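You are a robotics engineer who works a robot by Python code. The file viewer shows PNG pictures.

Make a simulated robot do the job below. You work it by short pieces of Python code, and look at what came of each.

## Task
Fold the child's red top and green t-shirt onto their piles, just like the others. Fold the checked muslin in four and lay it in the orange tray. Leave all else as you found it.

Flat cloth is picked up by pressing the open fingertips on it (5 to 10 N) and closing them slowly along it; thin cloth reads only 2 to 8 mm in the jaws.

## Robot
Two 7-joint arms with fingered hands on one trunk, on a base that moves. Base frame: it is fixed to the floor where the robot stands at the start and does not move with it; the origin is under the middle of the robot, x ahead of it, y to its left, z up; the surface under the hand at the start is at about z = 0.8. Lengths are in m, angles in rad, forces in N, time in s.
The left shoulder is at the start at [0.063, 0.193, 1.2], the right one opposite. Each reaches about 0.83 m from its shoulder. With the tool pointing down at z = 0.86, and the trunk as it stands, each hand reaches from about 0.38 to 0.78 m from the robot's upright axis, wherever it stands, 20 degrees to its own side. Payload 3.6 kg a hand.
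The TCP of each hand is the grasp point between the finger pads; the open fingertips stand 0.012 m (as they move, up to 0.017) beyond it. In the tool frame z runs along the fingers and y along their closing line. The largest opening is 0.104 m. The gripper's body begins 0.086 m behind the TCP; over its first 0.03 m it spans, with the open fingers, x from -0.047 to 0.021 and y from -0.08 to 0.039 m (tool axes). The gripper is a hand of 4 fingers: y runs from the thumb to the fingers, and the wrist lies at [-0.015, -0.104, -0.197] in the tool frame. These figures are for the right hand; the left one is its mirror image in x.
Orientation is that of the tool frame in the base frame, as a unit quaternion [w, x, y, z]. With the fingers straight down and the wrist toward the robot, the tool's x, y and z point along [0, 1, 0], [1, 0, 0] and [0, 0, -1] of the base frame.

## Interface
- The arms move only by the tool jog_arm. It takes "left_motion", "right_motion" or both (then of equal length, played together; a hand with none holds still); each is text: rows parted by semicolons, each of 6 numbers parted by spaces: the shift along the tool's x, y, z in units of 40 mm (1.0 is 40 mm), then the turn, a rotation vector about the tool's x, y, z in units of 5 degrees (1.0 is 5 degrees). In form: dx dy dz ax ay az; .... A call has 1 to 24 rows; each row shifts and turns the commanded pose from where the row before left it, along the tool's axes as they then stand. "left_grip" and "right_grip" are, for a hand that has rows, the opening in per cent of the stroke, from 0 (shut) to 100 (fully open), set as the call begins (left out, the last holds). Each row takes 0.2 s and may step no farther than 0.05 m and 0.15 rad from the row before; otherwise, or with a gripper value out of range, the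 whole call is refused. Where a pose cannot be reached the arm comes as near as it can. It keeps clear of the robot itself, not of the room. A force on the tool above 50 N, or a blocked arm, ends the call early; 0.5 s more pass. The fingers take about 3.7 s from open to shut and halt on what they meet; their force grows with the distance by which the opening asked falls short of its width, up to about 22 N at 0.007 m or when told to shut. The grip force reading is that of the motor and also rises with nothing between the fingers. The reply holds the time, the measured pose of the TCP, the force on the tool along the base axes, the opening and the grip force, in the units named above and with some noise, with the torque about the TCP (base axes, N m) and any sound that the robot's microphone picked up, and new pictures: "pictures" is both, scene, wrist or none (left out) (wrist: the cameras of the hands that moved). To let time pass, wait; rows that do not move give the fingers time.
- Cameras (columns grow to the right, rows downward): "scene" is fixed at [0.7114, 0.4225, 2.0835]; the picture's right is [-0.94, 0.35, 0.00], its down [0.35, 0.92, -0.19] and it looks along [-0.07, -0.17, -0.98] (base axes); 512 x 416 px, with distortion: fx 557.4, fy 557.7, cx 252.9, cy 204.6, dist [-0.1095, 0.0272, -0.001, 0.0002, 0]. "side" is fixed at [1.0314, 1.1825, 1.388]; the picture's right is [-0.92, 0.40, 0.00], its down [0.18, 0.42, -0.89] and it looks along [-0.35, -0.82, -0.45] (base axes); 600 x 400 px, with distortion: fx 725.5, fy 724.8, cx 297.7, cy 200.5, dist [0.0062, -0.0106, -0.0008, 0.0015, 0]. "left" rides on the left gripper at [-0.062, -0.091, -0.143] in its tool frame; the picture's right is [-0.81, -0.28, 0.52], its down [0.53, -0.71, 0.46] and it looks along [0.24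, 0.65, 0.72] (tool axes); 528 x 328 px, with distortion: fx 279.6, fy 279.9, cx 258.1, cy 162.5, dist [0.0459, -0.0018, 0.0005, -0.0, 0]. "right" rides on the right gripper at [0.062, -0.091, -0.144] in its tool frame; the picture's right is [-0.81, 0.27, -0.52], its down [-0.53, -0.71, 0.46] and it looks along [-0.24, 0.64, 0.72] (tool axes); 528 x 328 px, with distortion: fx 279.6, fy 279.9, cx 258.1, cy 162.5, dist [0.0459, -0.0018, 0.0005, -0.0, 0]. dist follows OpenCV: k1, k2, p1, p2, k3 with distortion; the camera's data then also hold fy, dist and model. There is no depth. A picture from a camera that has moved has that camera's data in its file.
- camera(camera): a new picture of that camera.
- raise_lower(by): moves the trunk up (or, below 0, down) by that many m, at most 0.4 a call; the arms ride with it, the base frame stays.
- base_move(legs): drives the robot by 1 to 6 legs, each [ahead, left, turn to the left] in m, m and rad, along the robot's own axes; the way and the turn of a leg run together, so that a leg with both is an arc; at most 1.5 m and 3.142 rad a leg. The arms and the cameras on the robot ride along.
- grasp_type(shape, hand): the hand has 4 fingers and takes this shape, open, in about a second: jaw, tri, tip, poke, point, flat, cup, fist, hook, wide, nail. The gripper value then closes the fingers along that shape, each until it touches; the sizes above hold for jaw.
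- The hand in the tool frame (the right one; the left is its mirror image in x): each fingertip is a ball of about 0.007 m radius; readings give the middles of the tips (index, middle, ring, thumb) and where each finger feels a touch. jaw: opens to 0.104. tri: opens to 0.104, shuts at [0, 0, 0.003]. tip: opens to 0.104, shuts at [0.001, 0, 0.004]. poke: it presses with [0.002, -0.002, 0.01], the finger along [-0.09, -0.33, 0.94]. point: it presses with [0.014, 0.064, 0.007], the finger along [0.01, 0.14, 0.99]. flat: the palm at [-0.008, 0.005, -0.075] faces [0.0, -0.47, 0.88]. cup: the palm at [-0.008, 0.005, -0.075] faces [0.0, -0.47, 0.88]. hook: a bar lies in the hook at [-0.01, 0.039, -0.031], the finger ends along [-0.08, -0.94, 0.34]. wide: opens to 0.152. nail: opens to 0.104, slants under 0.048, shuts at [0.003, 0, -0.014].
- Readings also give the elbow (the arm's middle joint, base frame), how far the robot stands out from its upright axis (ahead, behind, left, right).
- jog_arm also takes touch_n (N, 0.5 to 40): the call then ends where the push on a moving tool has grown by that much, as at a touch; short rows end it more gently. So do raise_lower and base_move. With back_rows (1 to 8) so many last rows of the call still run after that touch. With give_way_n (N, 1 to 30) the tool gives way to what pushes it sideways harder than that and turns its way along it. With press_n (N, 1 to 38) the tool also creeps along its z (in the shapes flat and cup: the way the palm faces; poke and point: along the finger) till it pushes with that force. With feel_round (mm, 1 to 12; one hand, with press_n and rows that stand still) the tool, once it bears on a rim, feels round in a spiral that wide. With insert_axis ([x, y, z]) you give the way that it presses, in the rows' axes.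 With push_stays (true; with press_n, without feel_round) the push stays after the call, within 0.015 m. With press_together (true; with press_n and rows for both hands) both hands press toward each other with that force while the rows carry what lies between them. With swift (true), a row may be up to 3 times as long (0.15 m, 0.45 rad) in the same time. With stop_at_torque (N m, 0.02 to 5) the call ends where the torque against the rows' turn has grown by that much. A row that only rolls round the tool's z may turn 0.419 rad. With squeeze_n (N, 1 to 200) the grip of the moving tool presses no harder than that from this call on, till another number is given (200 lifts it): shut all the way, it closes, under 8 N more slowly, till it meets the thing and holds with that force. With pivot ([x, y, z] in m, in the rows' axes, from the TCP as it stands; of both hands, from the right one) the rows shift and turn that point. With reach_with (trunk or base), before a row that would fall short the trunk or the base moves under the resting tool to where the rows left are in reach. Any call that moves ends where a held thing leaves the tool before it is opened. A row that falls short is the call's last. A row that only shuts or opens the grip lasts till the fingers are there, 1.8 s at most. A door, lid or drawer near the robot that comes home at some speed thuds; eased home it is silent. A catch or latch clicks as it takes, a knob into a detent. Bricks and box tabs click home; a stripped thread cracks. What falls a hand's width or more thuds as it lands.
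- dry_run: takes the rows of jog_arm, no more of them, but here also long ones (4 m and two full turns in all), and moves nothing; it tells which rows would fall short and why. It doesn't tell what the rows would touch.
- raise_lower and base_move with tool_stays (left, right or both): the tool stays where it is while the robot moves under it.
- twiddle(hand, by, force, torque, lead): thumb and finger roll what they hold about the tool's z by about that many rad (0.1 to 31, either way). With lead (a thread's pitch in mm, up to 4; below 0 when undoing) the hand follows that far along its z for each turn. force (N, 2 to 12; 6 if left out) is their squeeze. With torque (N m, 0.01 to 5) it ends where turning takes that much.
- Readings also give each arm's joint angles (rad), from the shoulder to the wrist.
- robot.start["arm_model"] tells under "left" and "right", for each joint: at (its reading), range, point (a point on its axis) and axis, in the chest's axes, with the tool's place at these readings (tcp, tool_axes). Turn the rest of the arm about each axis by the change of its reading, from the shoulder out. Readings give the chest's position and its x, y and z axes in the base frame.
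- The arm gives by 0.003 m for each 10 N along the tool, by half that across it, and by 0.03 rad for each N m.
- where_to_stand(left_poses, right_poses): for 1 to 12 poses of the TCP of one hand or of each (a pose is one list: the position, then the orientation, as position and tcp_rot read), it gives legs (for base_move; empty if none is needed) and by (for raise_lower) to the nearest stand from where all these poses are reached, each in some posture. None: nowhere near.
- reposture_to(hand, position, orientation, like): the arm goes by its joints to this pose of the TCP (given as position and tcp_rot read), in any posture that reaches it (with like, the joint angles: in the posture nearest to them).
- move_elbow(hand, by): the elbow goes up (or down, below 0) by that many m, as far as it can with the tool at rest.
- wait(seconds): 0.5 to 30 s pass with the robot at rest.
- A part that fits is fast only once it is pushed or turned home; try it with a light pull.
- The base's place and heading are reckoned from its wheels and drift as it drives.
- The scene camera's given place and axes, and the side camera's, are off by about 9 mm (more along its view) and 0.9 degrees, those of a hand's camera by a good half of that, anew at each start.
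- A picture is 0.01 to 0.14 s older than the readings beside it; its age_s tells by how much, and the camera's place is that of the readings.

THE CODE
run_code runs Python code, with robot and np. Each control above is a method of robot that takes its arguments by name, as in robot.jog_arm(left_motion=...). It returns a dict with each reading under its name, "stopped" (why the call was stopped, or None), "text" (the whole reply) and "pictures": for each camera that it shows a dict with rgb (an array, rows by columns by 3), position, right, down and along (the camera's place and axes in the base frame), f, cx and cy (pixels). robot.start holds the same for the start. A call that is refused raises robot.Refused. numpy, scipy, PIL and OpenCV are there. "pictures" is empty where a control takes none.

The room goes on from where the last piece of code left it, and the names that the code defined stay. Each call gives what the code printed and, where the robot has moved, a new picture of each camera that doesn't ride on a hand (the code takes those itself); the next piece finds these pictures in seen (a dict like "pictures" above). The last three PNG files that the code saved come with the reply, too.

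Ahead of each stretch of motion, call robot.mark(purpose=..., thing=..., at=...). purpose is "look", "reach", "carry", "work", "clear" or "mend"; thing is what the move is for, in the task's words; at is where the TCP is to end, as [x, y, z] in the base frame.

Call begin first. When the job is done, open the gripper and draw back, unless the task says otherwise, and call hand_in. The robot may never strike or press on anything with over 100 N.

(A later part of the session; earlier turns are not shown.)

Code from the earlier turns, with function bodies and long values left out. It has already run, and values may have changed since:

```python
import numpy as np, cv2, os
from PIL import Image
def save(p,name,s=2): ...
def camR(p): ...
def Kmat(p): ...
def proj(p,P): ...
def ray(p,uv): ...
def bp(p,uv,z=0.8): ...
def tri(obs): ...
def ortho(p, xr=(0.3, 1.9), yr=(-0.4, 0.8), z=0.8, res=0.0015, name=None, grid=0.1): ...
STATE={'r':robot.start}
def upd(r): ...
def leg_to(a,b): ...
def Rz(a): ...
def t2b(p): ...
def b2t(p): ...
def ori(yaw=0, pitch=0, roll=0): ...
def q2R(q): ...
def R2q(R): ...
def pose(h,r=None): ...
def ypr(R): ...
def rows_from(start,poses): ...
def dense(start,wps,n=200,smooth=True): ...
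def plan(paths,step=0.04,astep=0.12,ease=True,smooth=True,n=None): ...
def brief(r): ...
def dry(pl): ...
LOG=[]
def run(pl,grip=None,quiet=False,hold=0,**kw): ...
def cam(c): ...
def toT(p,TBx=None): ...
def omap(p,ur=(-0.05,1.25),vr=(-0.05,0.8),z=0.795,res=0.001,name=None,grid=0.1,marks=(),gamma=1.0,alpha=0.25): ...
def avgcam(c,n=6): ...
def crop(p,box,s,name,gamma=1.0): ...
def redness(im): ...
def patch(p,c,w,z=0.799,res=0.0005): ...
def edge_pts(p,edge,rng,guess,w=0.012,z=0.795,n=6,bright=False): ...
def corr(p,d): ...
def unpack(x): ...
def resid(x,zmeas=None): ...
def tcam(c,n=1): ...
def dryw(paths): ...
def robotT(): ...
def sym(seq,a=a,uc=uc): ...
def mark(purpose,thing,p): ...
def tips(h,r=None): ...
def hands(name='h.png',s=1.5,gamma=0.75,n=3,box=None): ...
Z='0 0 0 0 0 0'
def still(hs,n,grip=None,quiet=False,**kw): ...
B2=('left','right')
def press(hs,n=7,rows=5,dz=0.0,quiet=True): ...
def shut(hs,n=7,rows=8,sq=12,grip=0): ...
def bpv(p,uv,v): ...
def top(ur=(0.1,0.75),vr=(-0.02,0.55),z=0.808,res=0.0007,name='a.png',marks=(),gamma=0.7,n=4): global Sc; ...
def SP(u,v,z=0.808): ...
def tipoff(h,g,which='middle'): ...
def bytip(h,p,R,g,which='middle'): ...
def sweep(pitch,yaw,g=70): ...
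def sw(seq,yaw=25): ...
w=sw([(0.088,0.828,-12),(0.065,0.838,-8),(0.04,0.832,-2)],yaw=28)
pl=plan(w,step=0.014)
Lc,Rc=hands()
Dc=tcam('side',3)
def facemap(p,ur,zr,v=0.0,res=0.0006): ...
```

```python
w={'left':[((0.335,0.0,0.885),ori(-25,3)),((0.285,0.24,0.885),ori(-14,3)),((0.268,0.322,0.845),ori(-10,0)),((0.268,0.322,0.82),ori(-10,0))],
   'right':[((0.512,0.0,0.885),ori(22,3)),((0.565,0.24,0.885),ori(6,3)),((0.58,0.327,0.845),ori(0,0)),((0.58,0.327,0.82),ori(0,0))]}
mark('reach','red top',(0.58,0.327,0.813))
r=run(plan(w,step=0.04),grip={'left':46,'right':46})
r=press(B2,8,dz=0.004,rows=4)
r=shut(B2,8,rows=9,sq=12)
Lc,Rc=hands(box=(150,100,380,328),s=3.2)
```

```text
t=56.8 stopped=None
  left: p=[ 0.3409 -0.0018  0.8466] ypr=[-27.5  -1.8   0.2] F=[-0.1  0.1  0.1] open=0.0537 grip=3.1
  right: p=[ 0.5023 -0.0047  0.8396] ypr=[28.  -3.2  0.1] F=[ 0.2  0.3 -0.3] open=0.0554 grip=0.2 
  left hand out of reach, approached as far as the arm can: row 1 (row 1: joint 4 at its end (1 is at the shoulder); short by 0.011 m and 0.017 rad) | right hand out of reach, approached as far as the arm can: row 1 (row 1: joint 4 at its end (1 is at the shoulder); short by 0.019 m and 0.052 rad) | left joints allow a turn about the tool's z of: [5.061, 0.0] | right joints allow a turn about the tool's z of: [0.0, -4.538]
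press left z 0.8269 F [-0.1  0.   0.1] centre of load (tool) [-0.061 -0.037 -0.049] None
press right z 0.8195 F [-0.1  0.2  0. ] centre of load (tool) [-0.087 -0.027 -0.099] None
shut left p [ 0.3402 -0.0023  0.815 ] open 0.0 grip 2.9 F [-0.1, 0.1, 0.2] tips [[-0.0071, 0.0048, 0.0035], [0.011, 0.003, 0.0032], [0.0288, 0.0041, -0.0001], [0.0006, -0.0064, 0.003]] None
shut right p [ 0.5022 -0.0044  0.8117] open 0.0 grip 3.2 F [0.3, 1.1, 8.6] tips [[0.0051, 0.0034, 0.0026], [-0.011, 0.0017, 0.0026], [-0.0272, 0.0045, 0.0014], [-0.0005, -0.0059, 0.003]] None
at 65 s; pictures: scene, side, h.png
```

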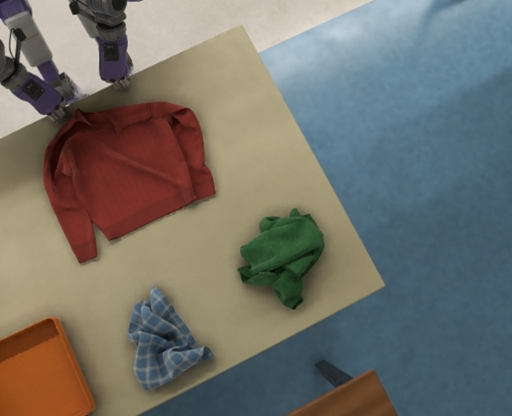

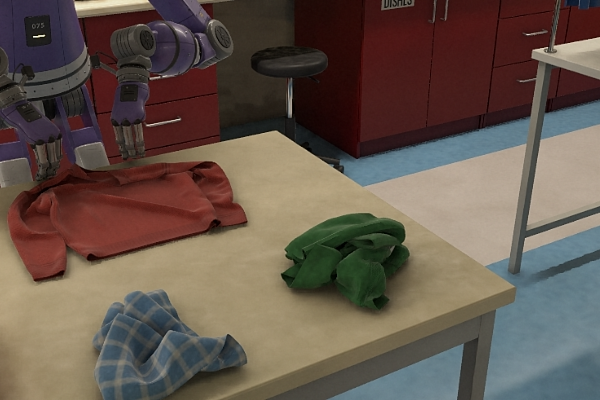

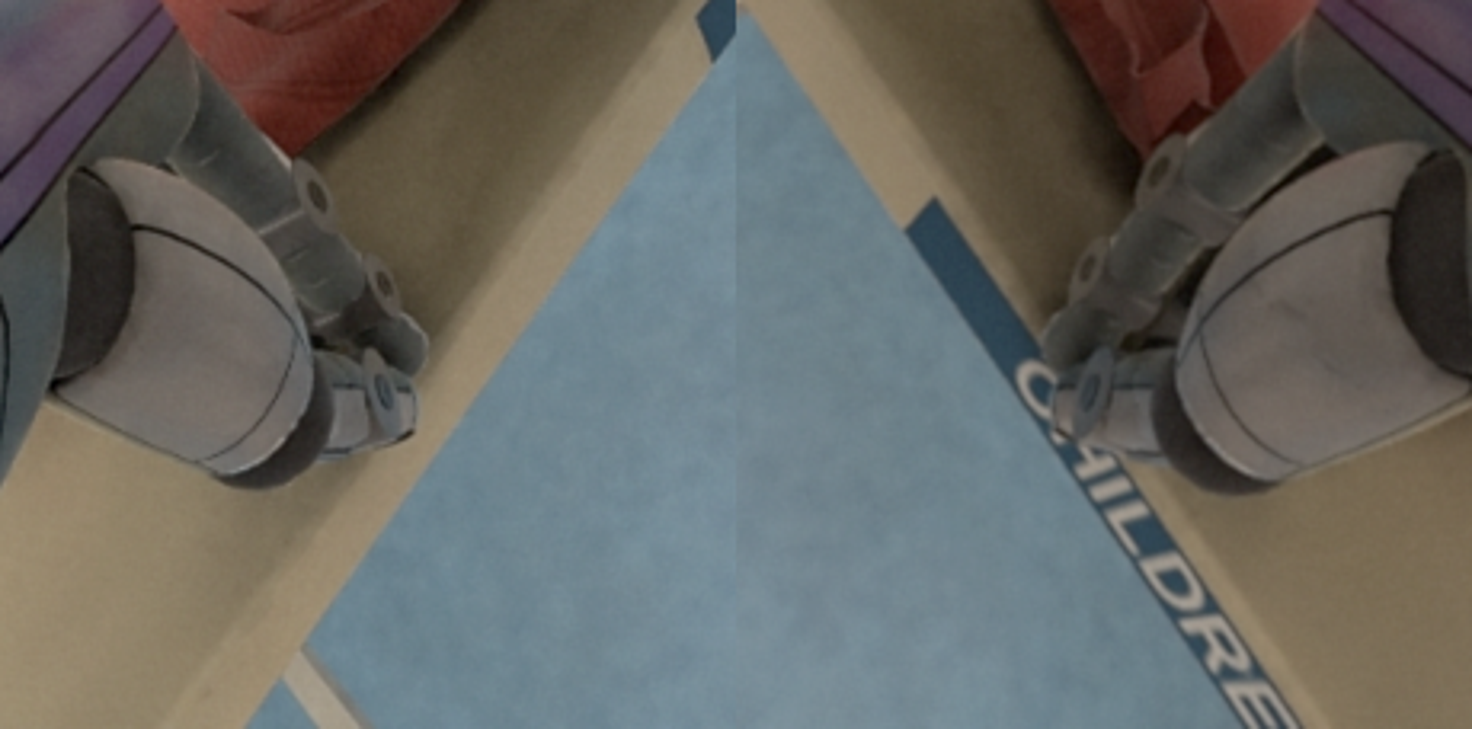

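```python
class Short(Exception): pass
_run=run
def run(pl,check=True,**kw):
    if check:
        t=dry(pl)
        if 'fall short' in t: raise Short('\n'.join(l for l in t.split('\n') if 'fingertips at' not in l))
    if 'grip' in kw and kw['grip'] is None: kw.pop('grip')
    pl={h:list(v)+[v[-1]]*kw.get('hold',0) for h,v in pl.items()}; kw.pop('hold',None); grip=kw.pop('grip',None); quiet=kw.pop('quiet',False)
    n=len(next(iter(pl.values()))); st={h:pose(h) for h in pl}; k=int(np.ceil(n/24)); m=int(np.ceil(n/k))
    for i in range(0,n,m):
        a={h+'_motion':rows_from(st[h],pl[h][i:i+m]) for h in pl}
        if grip and i==0:
            for h,g in grip.items(): a[h+'_grip']=g
        r=upd(robot.jog_arm(**a,**kw)); LOG.append(r['text'])
        st={h:pl[h][min(i+m,n)-1] for h in pl}
        if r['stopped'] or 'out of reach' in r['text']:
            brief(r)
            if 'touch_n' in kw and 'out of reach' not in r['text']: return r
            raise Short('stopped')
    if not quiet: brief(r)
    return r
def chk(w,**kw):
    t=dry(plan(w,**kw)); return ' | '.join(l[:170] for l in t.split('\n') if 'fingertips at' not in l)
w={'left':[((0.31,0.035,0.85),ori(-25,-6)),((0.285,0.12,0.885),ori(-20,-3)),((0.272,0.27,0.875),ori(-12,0)),((0.268,0.322,0.84),ori(-10,0)),((0.268,0.322,0.82),ori(-10,0))],
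   'right':[((0.56,0.02,0.85),ori(28,-12)),((0.59,0.11,0.885),ori(18,-6)),((0.582,0.27,0.875),ori(4,0)),((0.58,0.327,0.84),ori(0,0)),((0.58,0.327,0.82),ori(0,0))]}
print(chk(w,step=0.035))
print(STATE['r']['left_joint angles'],STATE['r']['right_joint angles'])
```

```text
every row is in reach
[0.454, 0.691, -0.73, 2.433, 0.225, -1.356, 0.517] [1.063, 0.916, -1.433, 2.44, 0.204, -1.276, 1.086]
at 67 s; pictures: scene, side
```

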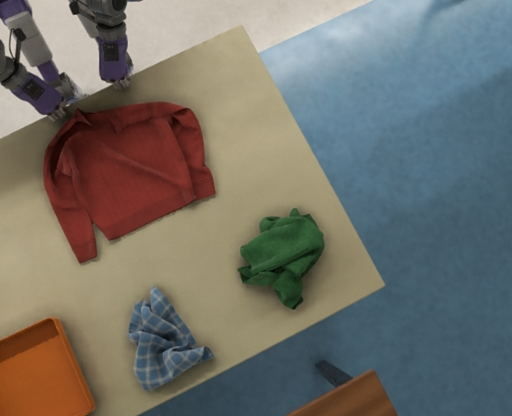

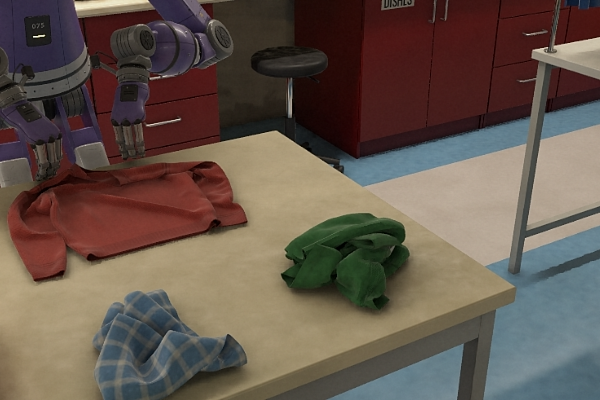

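```python
mark('reach','red top',(0.58,0.327,0.813))
r=run(plan(w,step=0.035),grip={'left':46,'right':46})
def down(hs,n=8,z=0.8155):
    dz={h:max(0.0,pose(h)[0][2]-z) for h in hs}; assert max(dz.values())<0.02,dz
    a={h+'_motion':'; '.join([f'0 0 {dz[h]/0.04:.3f} 0 0 0']+[Z]*4) for h in hs}
    r=upd(robot.jog_arm(**a,press_n=n,push_stays=True)); LOG.append(r['text'])
    for h in hs:
        F=np.array(r[h+'_contact_force']); T=np.array(r[h+'_ft_torque']); Rb=q2R(r[h+'_tcp_rot'])
        Ft=Rb.inv().apply(F); Tt=Rb.inv().apply(T); cop=np.cross(Ft,Tt)/max(Ft@Ft,1e-6)
        print('press',h,'p',np.round(pose(h)[0],4),'F',F,'centre of load (tool)',np.round(cop,3),r['stopped'])
        if np.linalg.norm(F)<0.45*n: raise Short('no contact '+h)
    return r
r=down(B2)
r=shut(B2,8,rows=8,sq=12)
Lc,Rc=hands(box=(150,100,380,328),s=3.2)
```

```text
t=70.8 stopped=None
  left: p=[0.2676 0.3212 0.8188] ypr=[-10.2   0.1  -0.5] F=[-0.2  0.   0.2] open=0.0467 grip=0.1
  right: p=[0.5814 0.3254 0.8154] ypr=[ 0.1 -0.4 -0.4] F=[0.1 0.2 0.1] open=0.0473 grip=0.0 
  left joints allow a turn about the tool's z of: [1.047, -1.571] | right joints allow a turn about the tool's z of: [1.396, -1.222]
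press left p [0.2676 0.3222 0.8124] F [-0.1 -0.8  8.5] centre of load (tool) [ 0.003 -0.002  0.   ] None
press right p [0.5811 0.3262 0.8135] F [ 0.3 -0.3  8.4] centre of load (tool) [-0.004  0.007 -0.   ] None
shut left p [0.2683 0.3221 0.8131] open 0.0 grip 12.0 F [0.8, -0.7, 8.2] tips [[-0.0043, 0.0029, 0.0043], [0.0113, 0.0036, 0.0042], [0.0277, -0.0014, 0.0], [0.0023, -0.0114, 0.0045]] None
shut right p [0.5809 0.3256 0.8141] open 0.0 grip 12.1 F [-0.4, 0.1, 7.4] tips [[0.0076, 0.0024, 0.0038], [-0.0116, 0.0007, 0.005], [-0.0278, -0.0015, 0.0001], [-0.001, -0.0109, 0.0039]] None
at 76 s; pictures: scene, side, h.png
```

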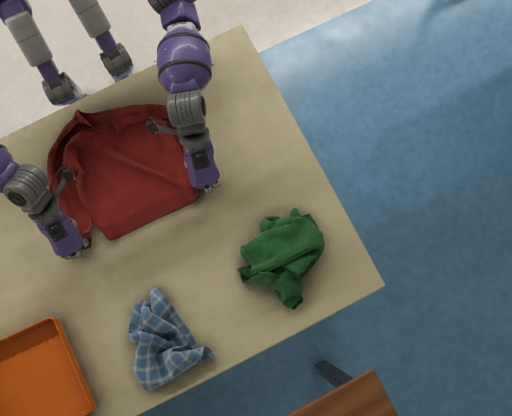

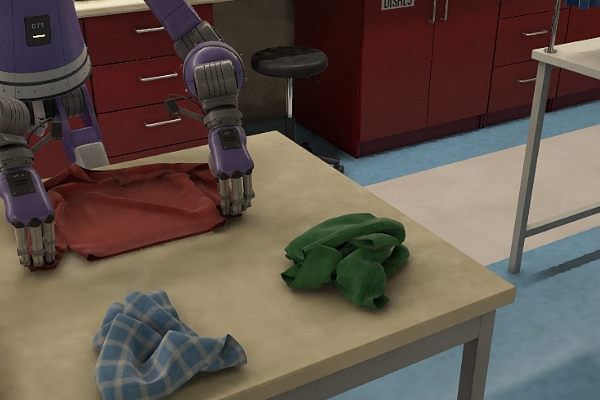

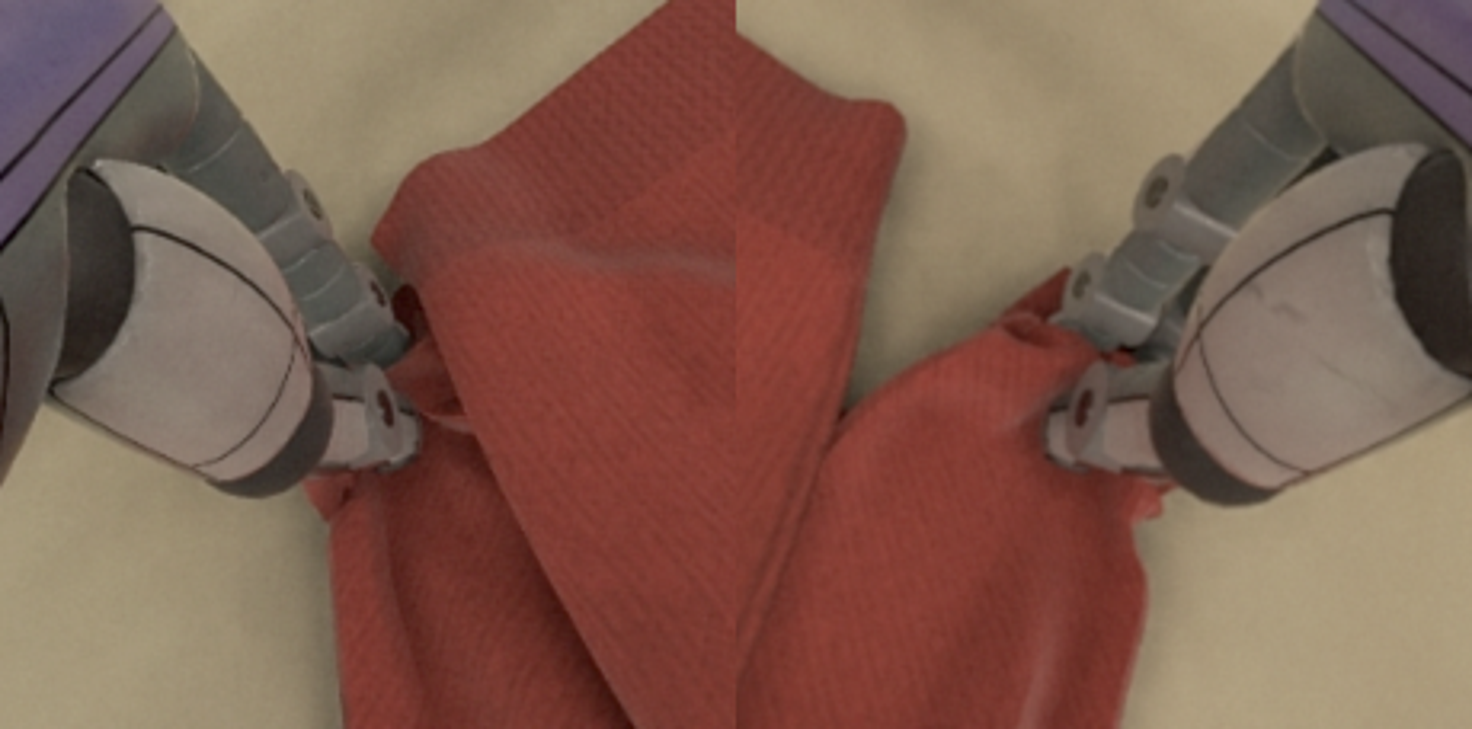

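```python
w={'left':[((0.245,0.32,0.835),ori(-5,3)),((0.165,0.28,0.86),ori(18,5)),((0.10,0.215,0.85),ori(40,5)),((0.085,0.20,0.83),ori(45,5))],
   'right':[((0.60,0.322,0.835),ori(-3,3)),((0.68,0.275,0.86),ori(-22,5)),((0.742,0.205,0.85),ori(-42,5)),((0.757,0.19,0.83),ori(-45,5))]}
mark('work','red top',w['right'][-1][0])
r=run(plan(w,step=0.022))
top(ur=(0.0,0.85),res=0.0008);
```

```text
t=79.3 stopped=None
  left: p=[0.0838 0.1998 0.8266] ypr=[44.7  4.6  0.4] F=[0.2 0.1 0.1] open=0.0 grip=12.2
  right: p=[0.7564 0.189  0.825 ] ypr=[-45.4   4.9   0. ] F=[-0.4 -0.  -0.3] open=0.0 grip=11.8 
  left joints allow a turn about the tool's z of: [3.665, -2.618] | right joints allow a turn about the tool's z of: [1.745, -1.222]
at 79 s; pictures: scene, side, a.png
```

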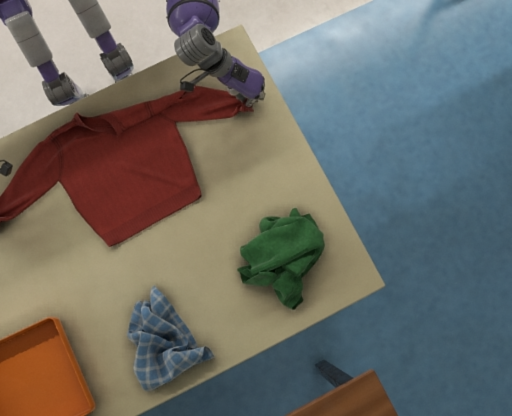

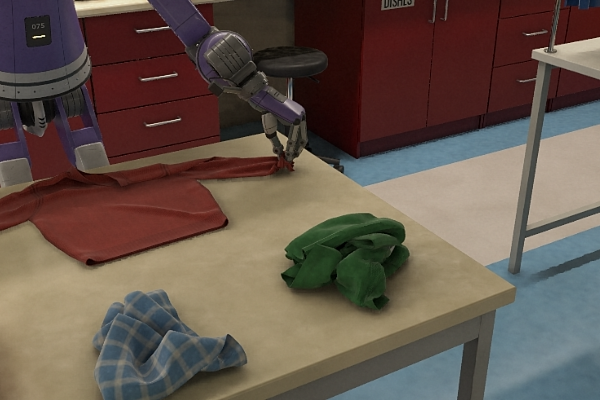

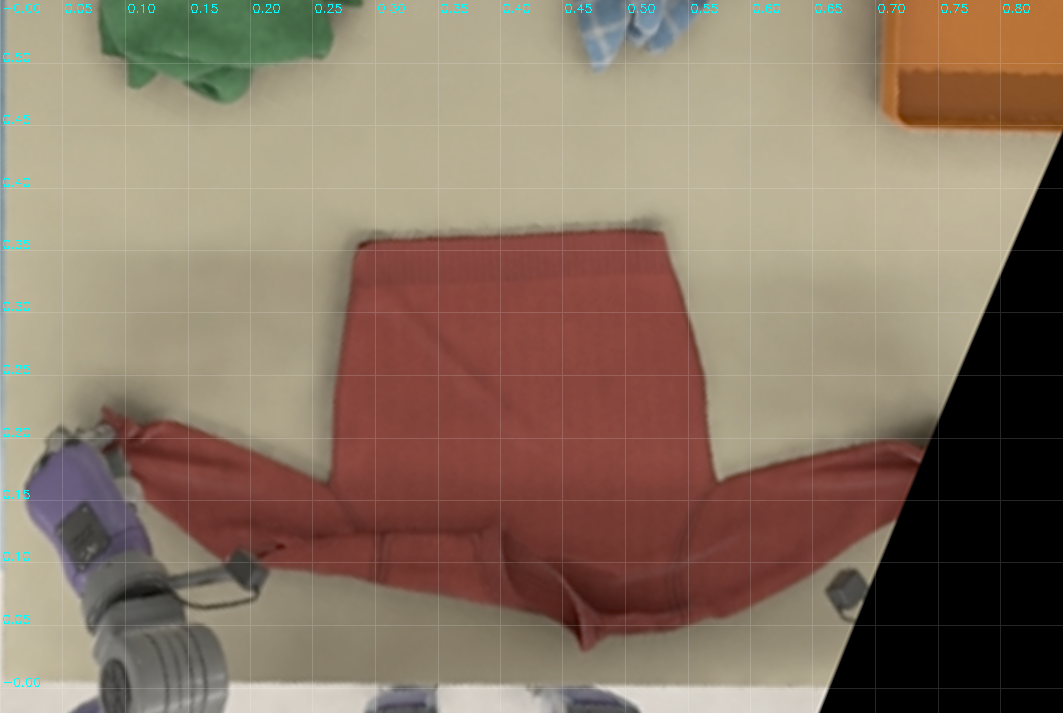

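```python
mark('clear','red top',(0.745,0.21,0.87))
w={'left':[((0.095,0.213,0.822),ori(45,3))],'right':[((0.746,0.205,0.822),ori(-45,3))]}
r=run(plan(w,n=5,ease=False),grip={'left':42,'right':42},quiet=True)
w={'left':[((0.10,0.218,0.865),ori(40,3)),((0.22,0.29,0.88),ori(12,2)),((0.303,0.319,0.845),ori(-4,0)),((0.304,0.319,0.82),ori(-4,0))],
   'right':[((0.741,0.21,0.865),ori(-40,3)),((0.61,0.295,0.88),ori(-12,2)),((0.514,0.326,0.845),ori(4,0)),((0.513,0.326,0.82),ori(4,0))]}
mark('reach','red top',(0.513,0.326,0.813))
r=run(plan(w,step=0.035))
Lc,Rc=hands()
```

```text
t=83.6 stopped=None
  left: p=[0.3042 0.3194 0.8205] ypr=[-3.9  0.3 -0. ] F=[-0.1  0.2  0. ] open=0.0435 grip=0.0
  right: p=[0.5134 0.3252 0.8199] ypr=[ 4.  -0.2  0.1] F=[ 0.   0.2 -0.1] open=0.0429 grip=0.0 
  left joints allow a turn about the tool's z of: [1.222, -1.396] | right joints allow a turn about the tool's z of: [1.222, -1.222]
at 84 s; pictures: scene, side, h.png
```

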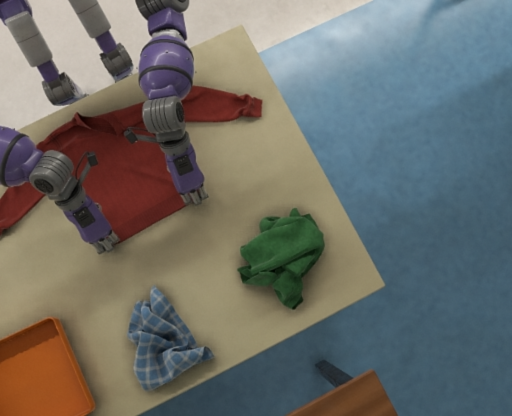

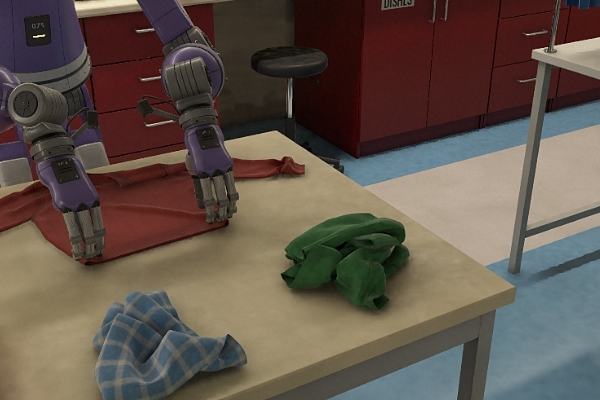

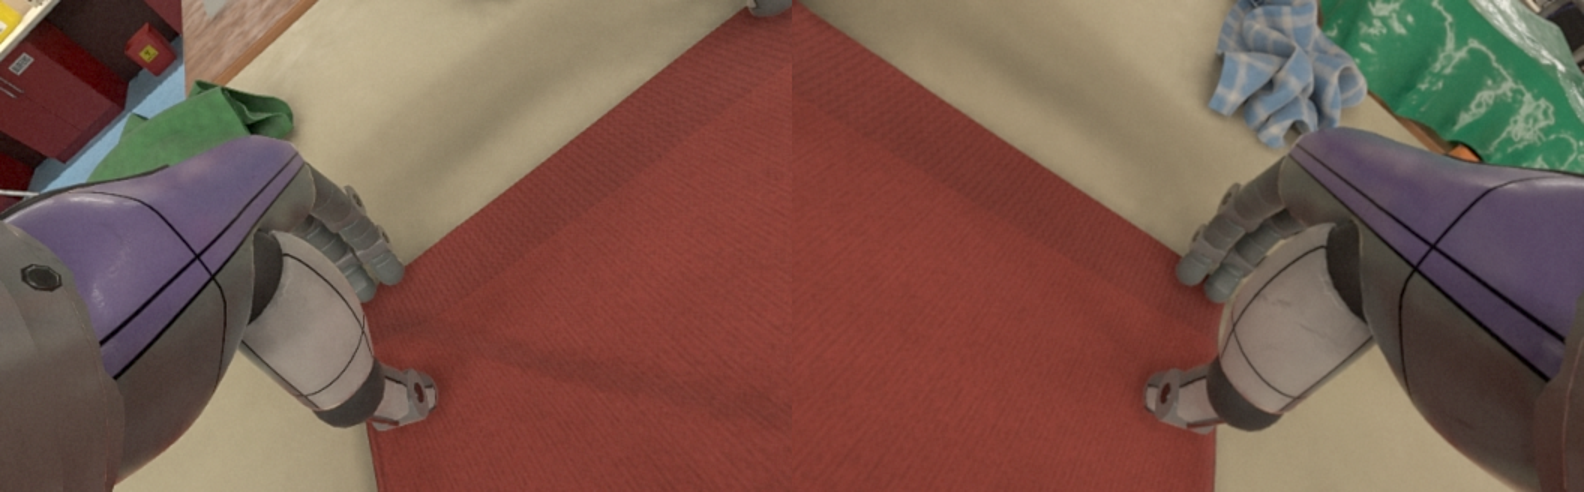

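```python
r=down(B2); r=shut(B2,8,rows=7,sq=12)
assert min(r['left_grip_force'],r['right_grip_force'])>8
seq=[(0.305,0.87,0),(0.25,0.97,3),(0.17,1.05,8),(0.125,1.09,12)]
w={'left':[((0.304,v-0.003,z),ori(-4,p)) for v,z,p in seq],'right':[((0.517,v+0.003,z),ori(4,p)) for v,z,p in seq]}
mark('work','red top',w['right'][-1][0])
r=run(plan(w,step=0.028))
Lc,Rc=hands()
```

```text
press left p [0.3044 0.3198 0.8124] F [-0.1 -0.8  8.7] centre of load (tool) [ 0.003 -0.017  0.001] None
press right p [0.5127 0.326  0.8137] F [ 1.  -0.8  8.3] centre of load (tool) [-0.009  0.001  0.001] None
shut left p [0.3047 0.3192 0.8128] open 0.0 grip 12.3 F [0.5, -1.6, 8.0] tips [[-0.0064, 0.0033, 0.0042], [0.0107, 0.0055, 0.0038], [0.0287, -0.0002, 0.0007], [0.0001, -0.0117, 0.0037]] None
shut right p [0.5119 0.3255 0.8145] open 0.0 grip 11.3 F [0.1, -0.6, 7.8] tips [[0.0071, 0.0041, 0.0054], [-0.0112, 0.0048, 0.0043], [-0.027, 0.0, 0.0008], [-0.0001, -0.0118, 0.004]] None
t=91.7 stopped=None
  left: p=[0.3038 0.1233 1.0853] ypr=[-3.9 11.7  0. ] F=[ 0.4  0.1 -0.6] open=0.0 grip=11.6
  right: p=[0.518  0.1293 1.0854] ypr=[ 4.1 11.8 -0.2] F=[-0.2 -0.1 -0.4] open=0.0 grip=11.9 
  left joints allow a turn about the tool's z of: [4.189, -1.571] | right joints allow a turn about the tool's z of: [1.396, -4.363]
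at 92 s; pictures: scene, side, h.png
```

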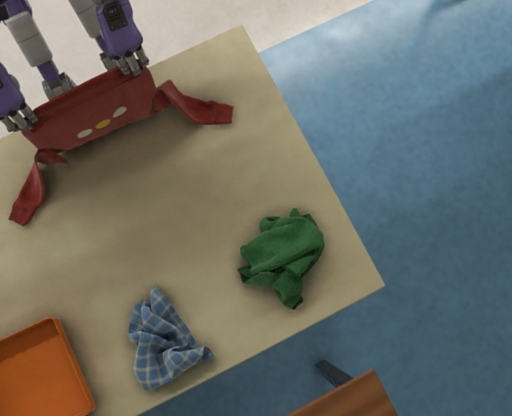

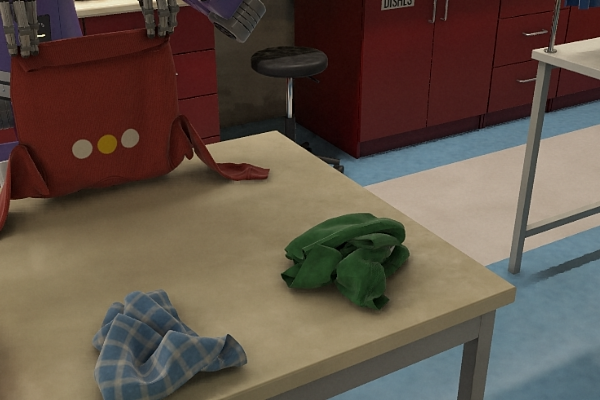

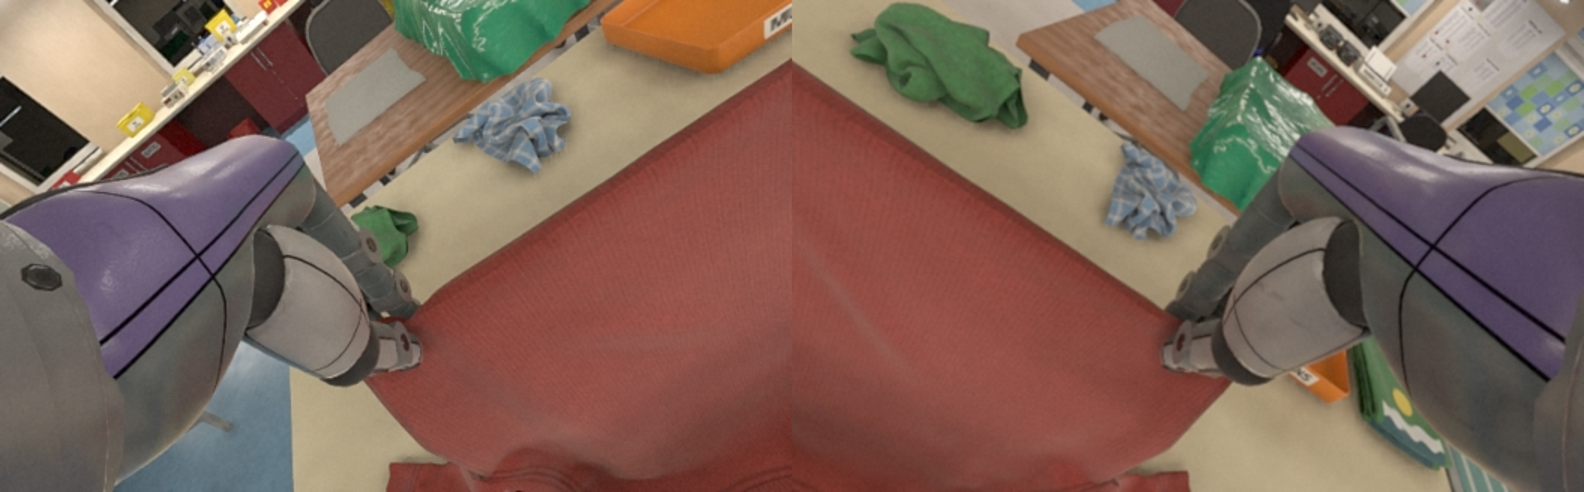

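```python
Dc=tcam('side',4); crop(Dc,(0,0,290,250),3.6,'a.png',0.6)
crop(np.concatenate([Lc['rgb'][250:328,240:528],Rc['rgb'][250:328,0:288]],0),(0,0,288,156),4.5,'b.png',0.6)
Sc=tcam('scene',4); crop(Sc,(0,50,250,240),4,'c.png',0.6)
print('dots',[np.round(bpv(Dc,uv,v),3) for uv in[(107,144),(120,187)] for v in(0.10,0.13)])
print(tri([(Dc,(107,144)),(Sc,(103,124))]))
```

```text
dots [array([0.407, 0.1  , 0.885]), array([0.415, 0.13 , 0.897]), array([0.393, 0.1  , 0.793]), array([0.401, 0.13 , 0.808])]
(array([0.4126, 0.1242, 0.8943]), [np.float64(0.0007957297375691597), np.float64(0.0007957297375691932)])
at 93 s; pictures: a.png, b.png, c.png
```

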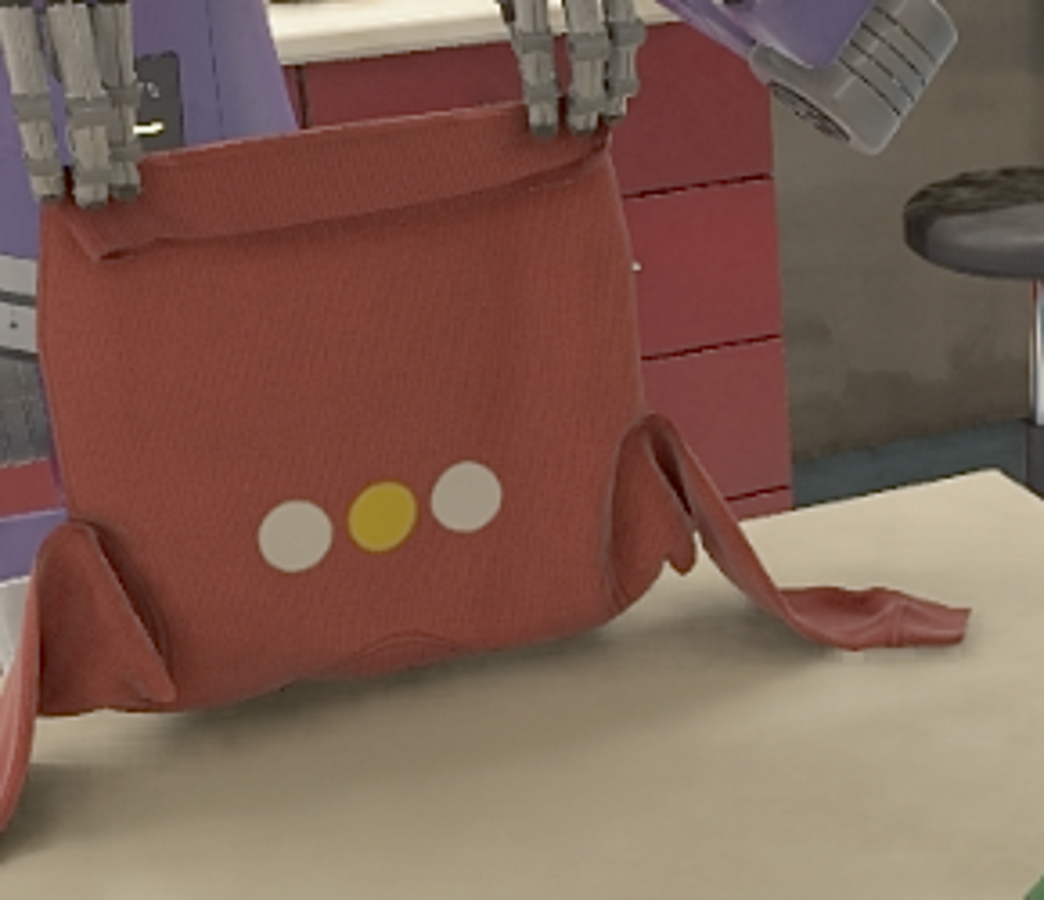

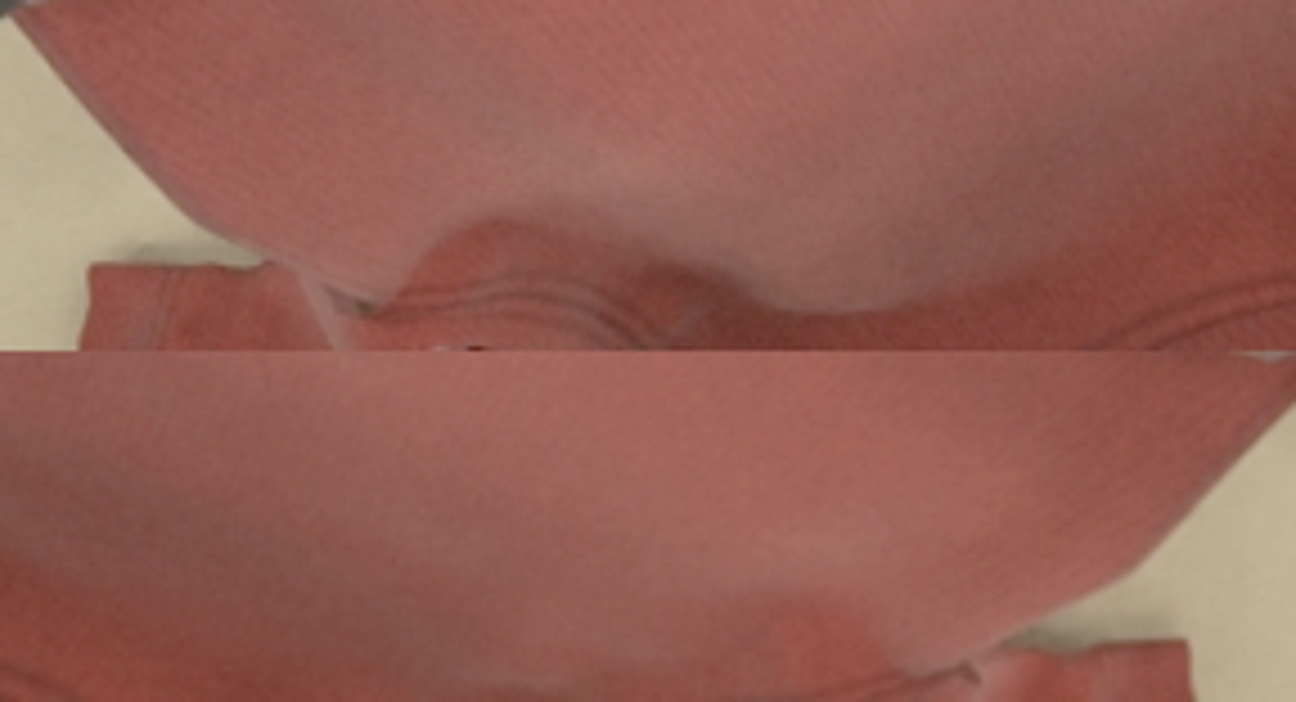

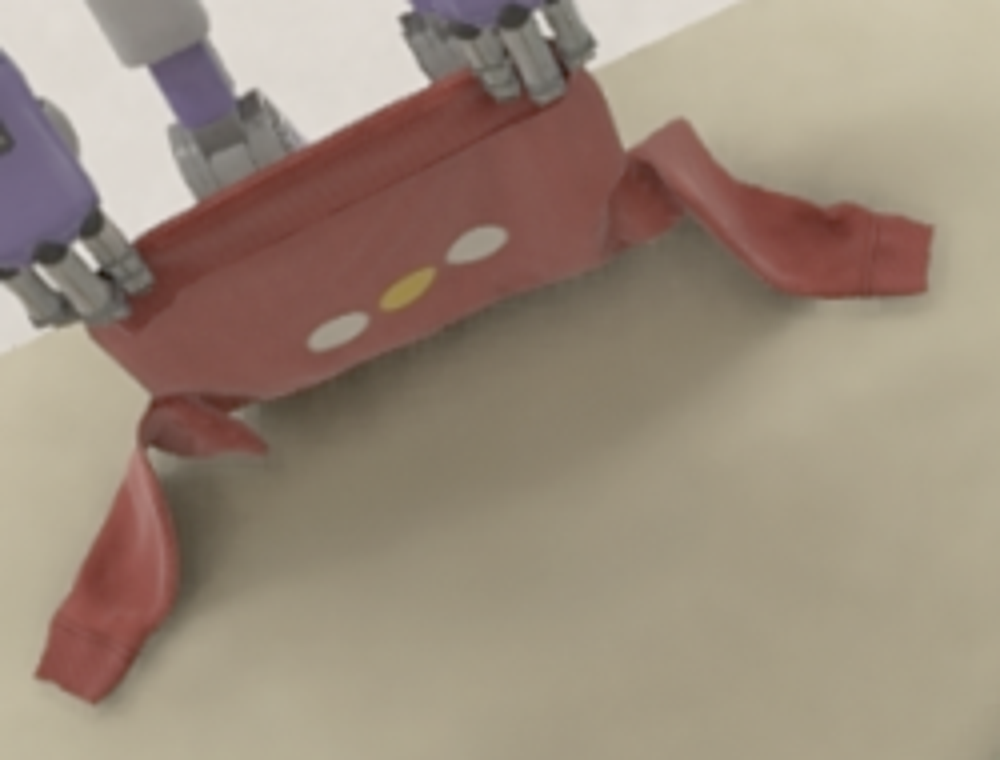

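```python
for uv in[(528,311),(505,317),(485,327),(357,312),(385,327)]:
    print(uv,[np.round(bpv(Lc,uv,v),3) for v in(0.10,0.11,0.12)])
print([np.round(bpv(Rc,(2,320),v),3) for v in(0.10,0.11,0.12)])
print(tri([(Lc,(510,315)),(Rc,(1,321))]))
```

```text
(528, 311) [array([0.445, 0.1  , 0.746]), array([0.454, 0.11 , 0.701]), array([0.463, 0.12 , 0.655])]
(505, 317) [array([0.42 , 0.1  , 0.761]), array([0.427, 0.11 , 0.717]), array([0.433, 0.12 , 0.672])]
(485, 327) [array([0.397, 0.1  , 0.757]), array([0.401, 0.11 , 0.713]), array([0.404, 0.12 , 0.668])]
(357, 312) [array([0.306, 0.1  , 0.948]), array([0.301, 0.11 , 0.923]), array([0.296, 0.12 , 0.897])]
(385, 327) [array([0.313, 0.1  , 0.891]), array([0.309, 0.11 , 0.859]), array([0.305, 0.12 , 0.828])]
[array([0.4  , 0.1  , 0.768]), array([0.393, 0.11 , 0.721]), array([0.386, 0.12 , 0.675])]
(array([0.4115, 0.0799, 0.8532]), [np.float64(0.0010327414752628948), np.float64(0.0010327414752629466)])
at 93 s; pictures: none, as the robot has not moved
```

```python
seq=[(0.20,1.05,16),(0.305,0.965,22),(0.395,0.875,26),(0.40,0.85,26),(0.392,0.827,20)]
w={'left':[((0.309,v-0.003,z),ori(-4,p)) for v,z,p in seq],'right':[((0.525,v+0.003,z),ori(4,p)) for v,z,p in seq]}
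mark('work','red top',w['right'][-1][0])
r=run(plan(w,step=0.024))
top(ur=(0.0,0.85),res=0.0008); Dc=tcam('side',3); crop(Dc,(0,130,310,330),3.5,'b.png',0.6)
```

```text
t=96.9 stopped=None
  left: p=[0.31   0.3888 0.8279] ypr=[-4.3 20.  -0. ] F=[ 0.1 -0.  -0.2] open=0.0 grip=11.9
  right: p=[0.5241 0.3945 0.8269] ypr=[ 4.2 20.  -0. ] F=[ 0.3 -0.2 -0.2] open=0.0 grip=11.6 
  left joints allow a turn about the tool's z of: [0.524, -1.222] | right joints allow a turn about the tool's z of: [1.222, -0.524]
at 97 s; pictures: scene, side, a.png, b.png
```

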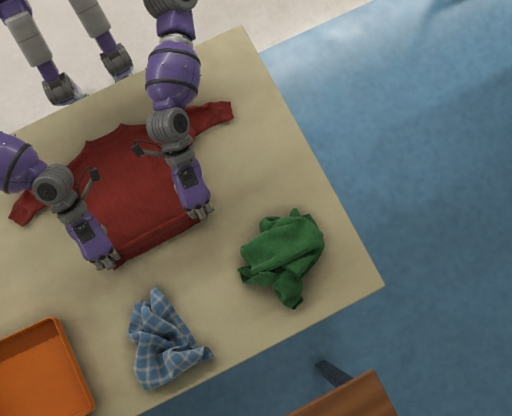

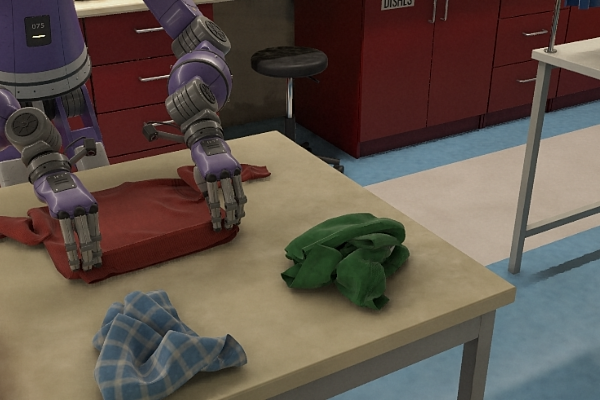

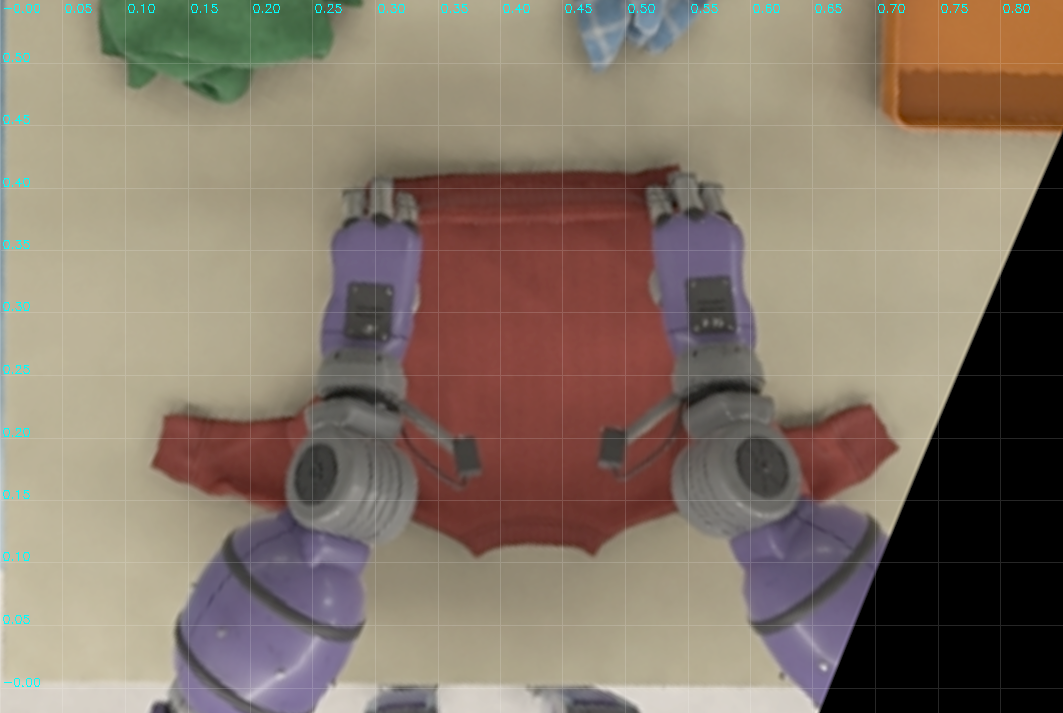

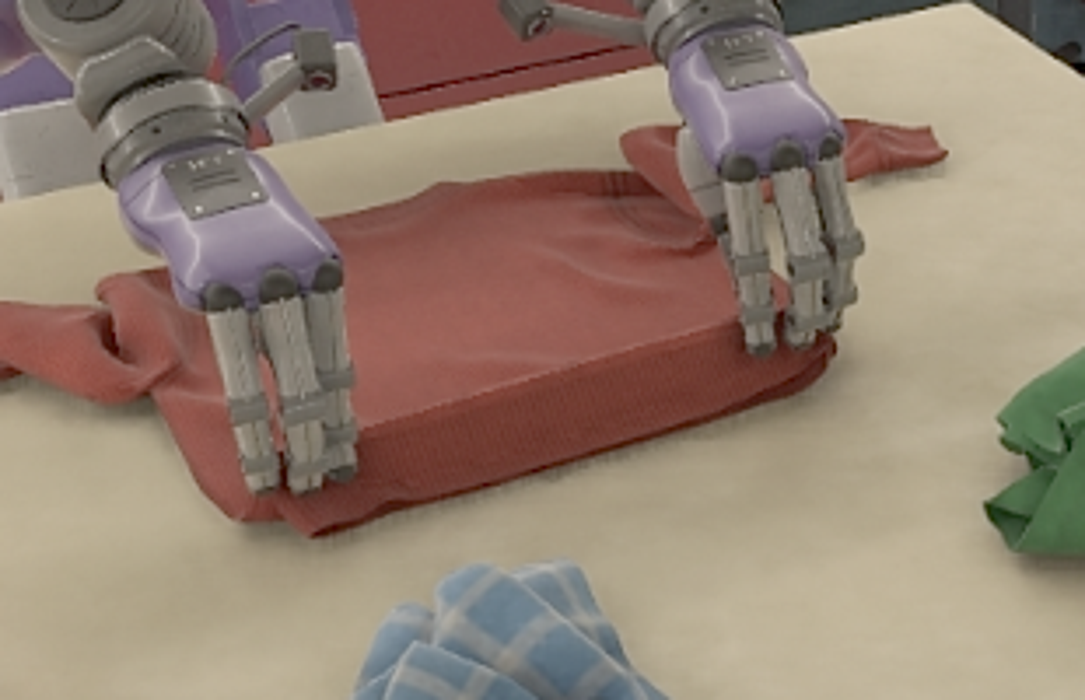

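```python
def spread(hs,g=45,n=3,follow=1.0):
    # open on the table; follow=1: the thumb stays and the fingers travel, -1: the other way round
    k=int(np.ceil(g/100*3.7/0.2)); d=follow*0.052*g/100/k
    m='; '.join([f'0 {d/0.04:.4f} 0 0 0 0']*k)
    r=upd(robot.jog_arm(**{h+'_motion':m for h in hs},**{h+'_grip':g for h in hs},press_n=n)); LOG.append(r['text']); brief(r); return r
w={'left':[((0.309,0.386,0.817),ori(-4,0))],'right':[((0.525,0.392,0.817),ori(4,0))]}
r=run(plan(w,astep=0.1),quiet=True)
r=down(B2,n=3,z=0.8145)
r=spread(B2,g=48,n=3)
Lc,Rc=hands(); Dc=tcam('side',3); crop(Dc,(0,130,310,330),3.5,'b.png',0.6)
```

```text
press left p [0.3087 0.3857 0.8153] F [0.3 0.1 2.8] centre of load (tool) [-0.013 -0.009  0.001] None
press right p [0.5249 0.3922 0.8175] F [-0.7  0.5  2.9] centre of load (tool) [0.002 0.004 0.001] None
t=101.8 stopped=None
  left: p=[0.3103 0.4079 0.8129] ypr=[-3.6  0.4  0.1] F=[-0.4 -0.9  3.4] open=0.0505 grip=0.1
  right: p=[0.5235 0.4151 0.8138] ypr=[ 3.9  0.2 -0. ] F=[ 0.5 -0.7  3.7] open=0.0497 grip=0.1 
  left hand out of reach, approached as far as the arm can: row 9 (row 9: the arm is stretched; short by 0.002 m and 0.0 rad) | right hand out of reach, approached as far as the arm can: row 9 (row 9: the arm is stretched; short by 0.001 m and 0.0 rad) | left joints allow a turn about the tool's z of: [0.0, -0.175] | right joints allow a turn about the tool's z of: [0.0, 0.0]
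at 102 s; pictures: scene, side, h.png, b.png
```

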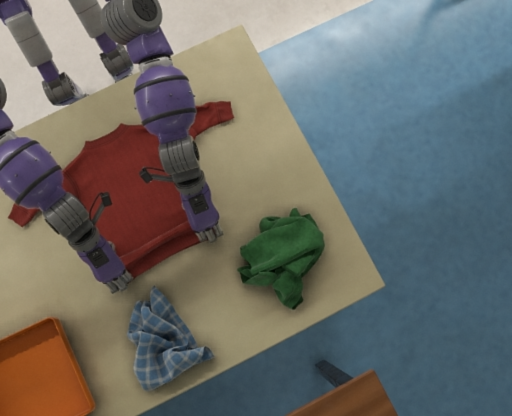

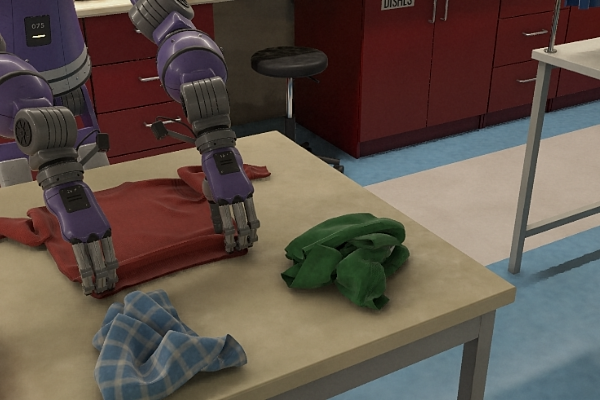

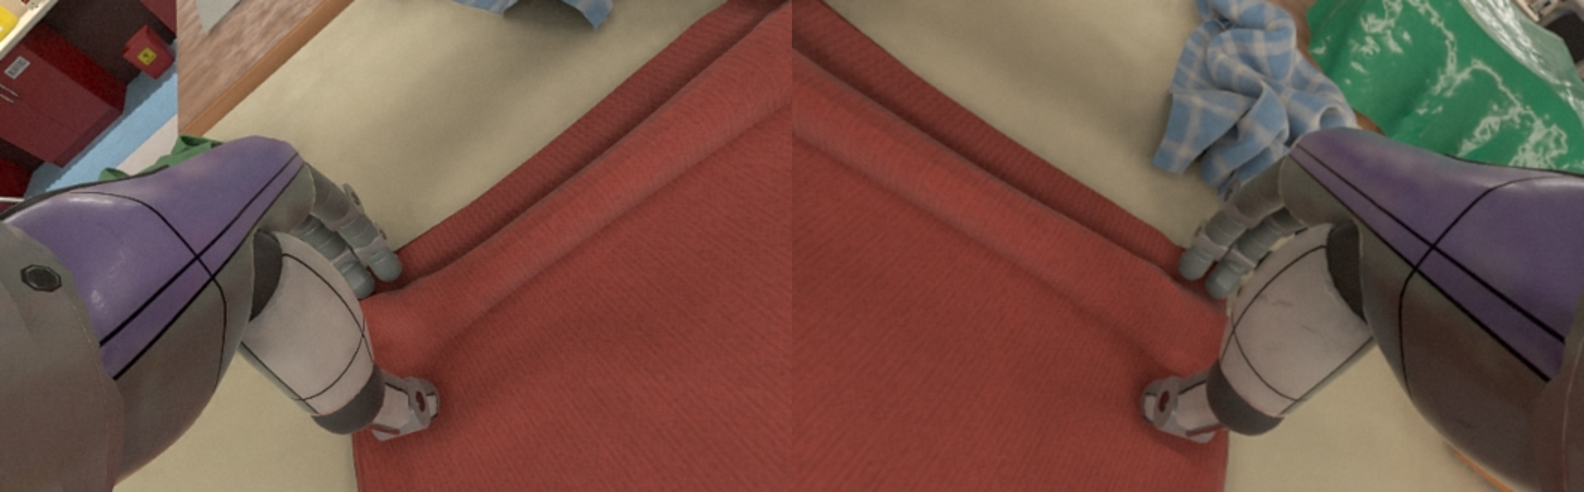

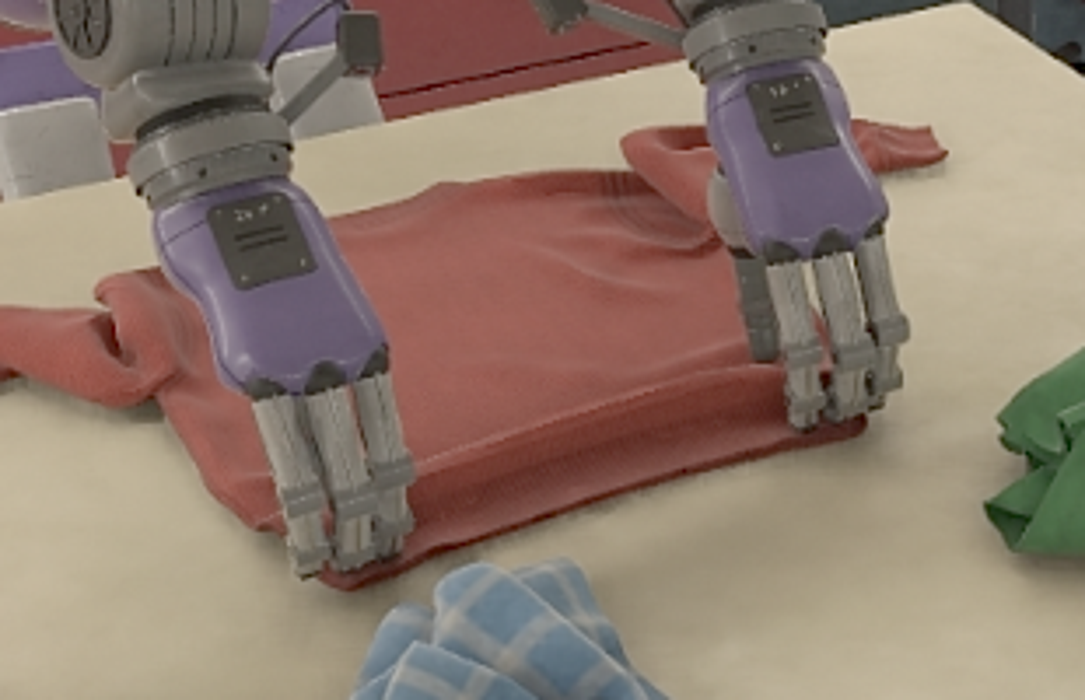

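```python
r=still(B2,5,grip=74,press_n=3)
Dc=tcam('side',3); crop(Dc,(0,130,310,330),3.5,'b.png',0.6)
Lc,Rc=hands()
```

```text
t=104.2 stopped=None
  left: p=[0.3109 0.4084 0.8131] ypr=[-3.6  0.4  0.1] F=[-0.2  0.7  3.2] open=0.0497 grip=0.1
  right: p=[0.5234 0.4148 0.8136] ypr=[3.9 0.  0. ] F=[0.  0.5 2.9] open=0.0486 grip=0.7 
  left joints allow a turn about the tool's z of: [0.0, -0.175] | right joints allow a turn about the tool's z of: [0.175, 0.0]
at 104 s; pictures: scene, side, b.png, h.png
```

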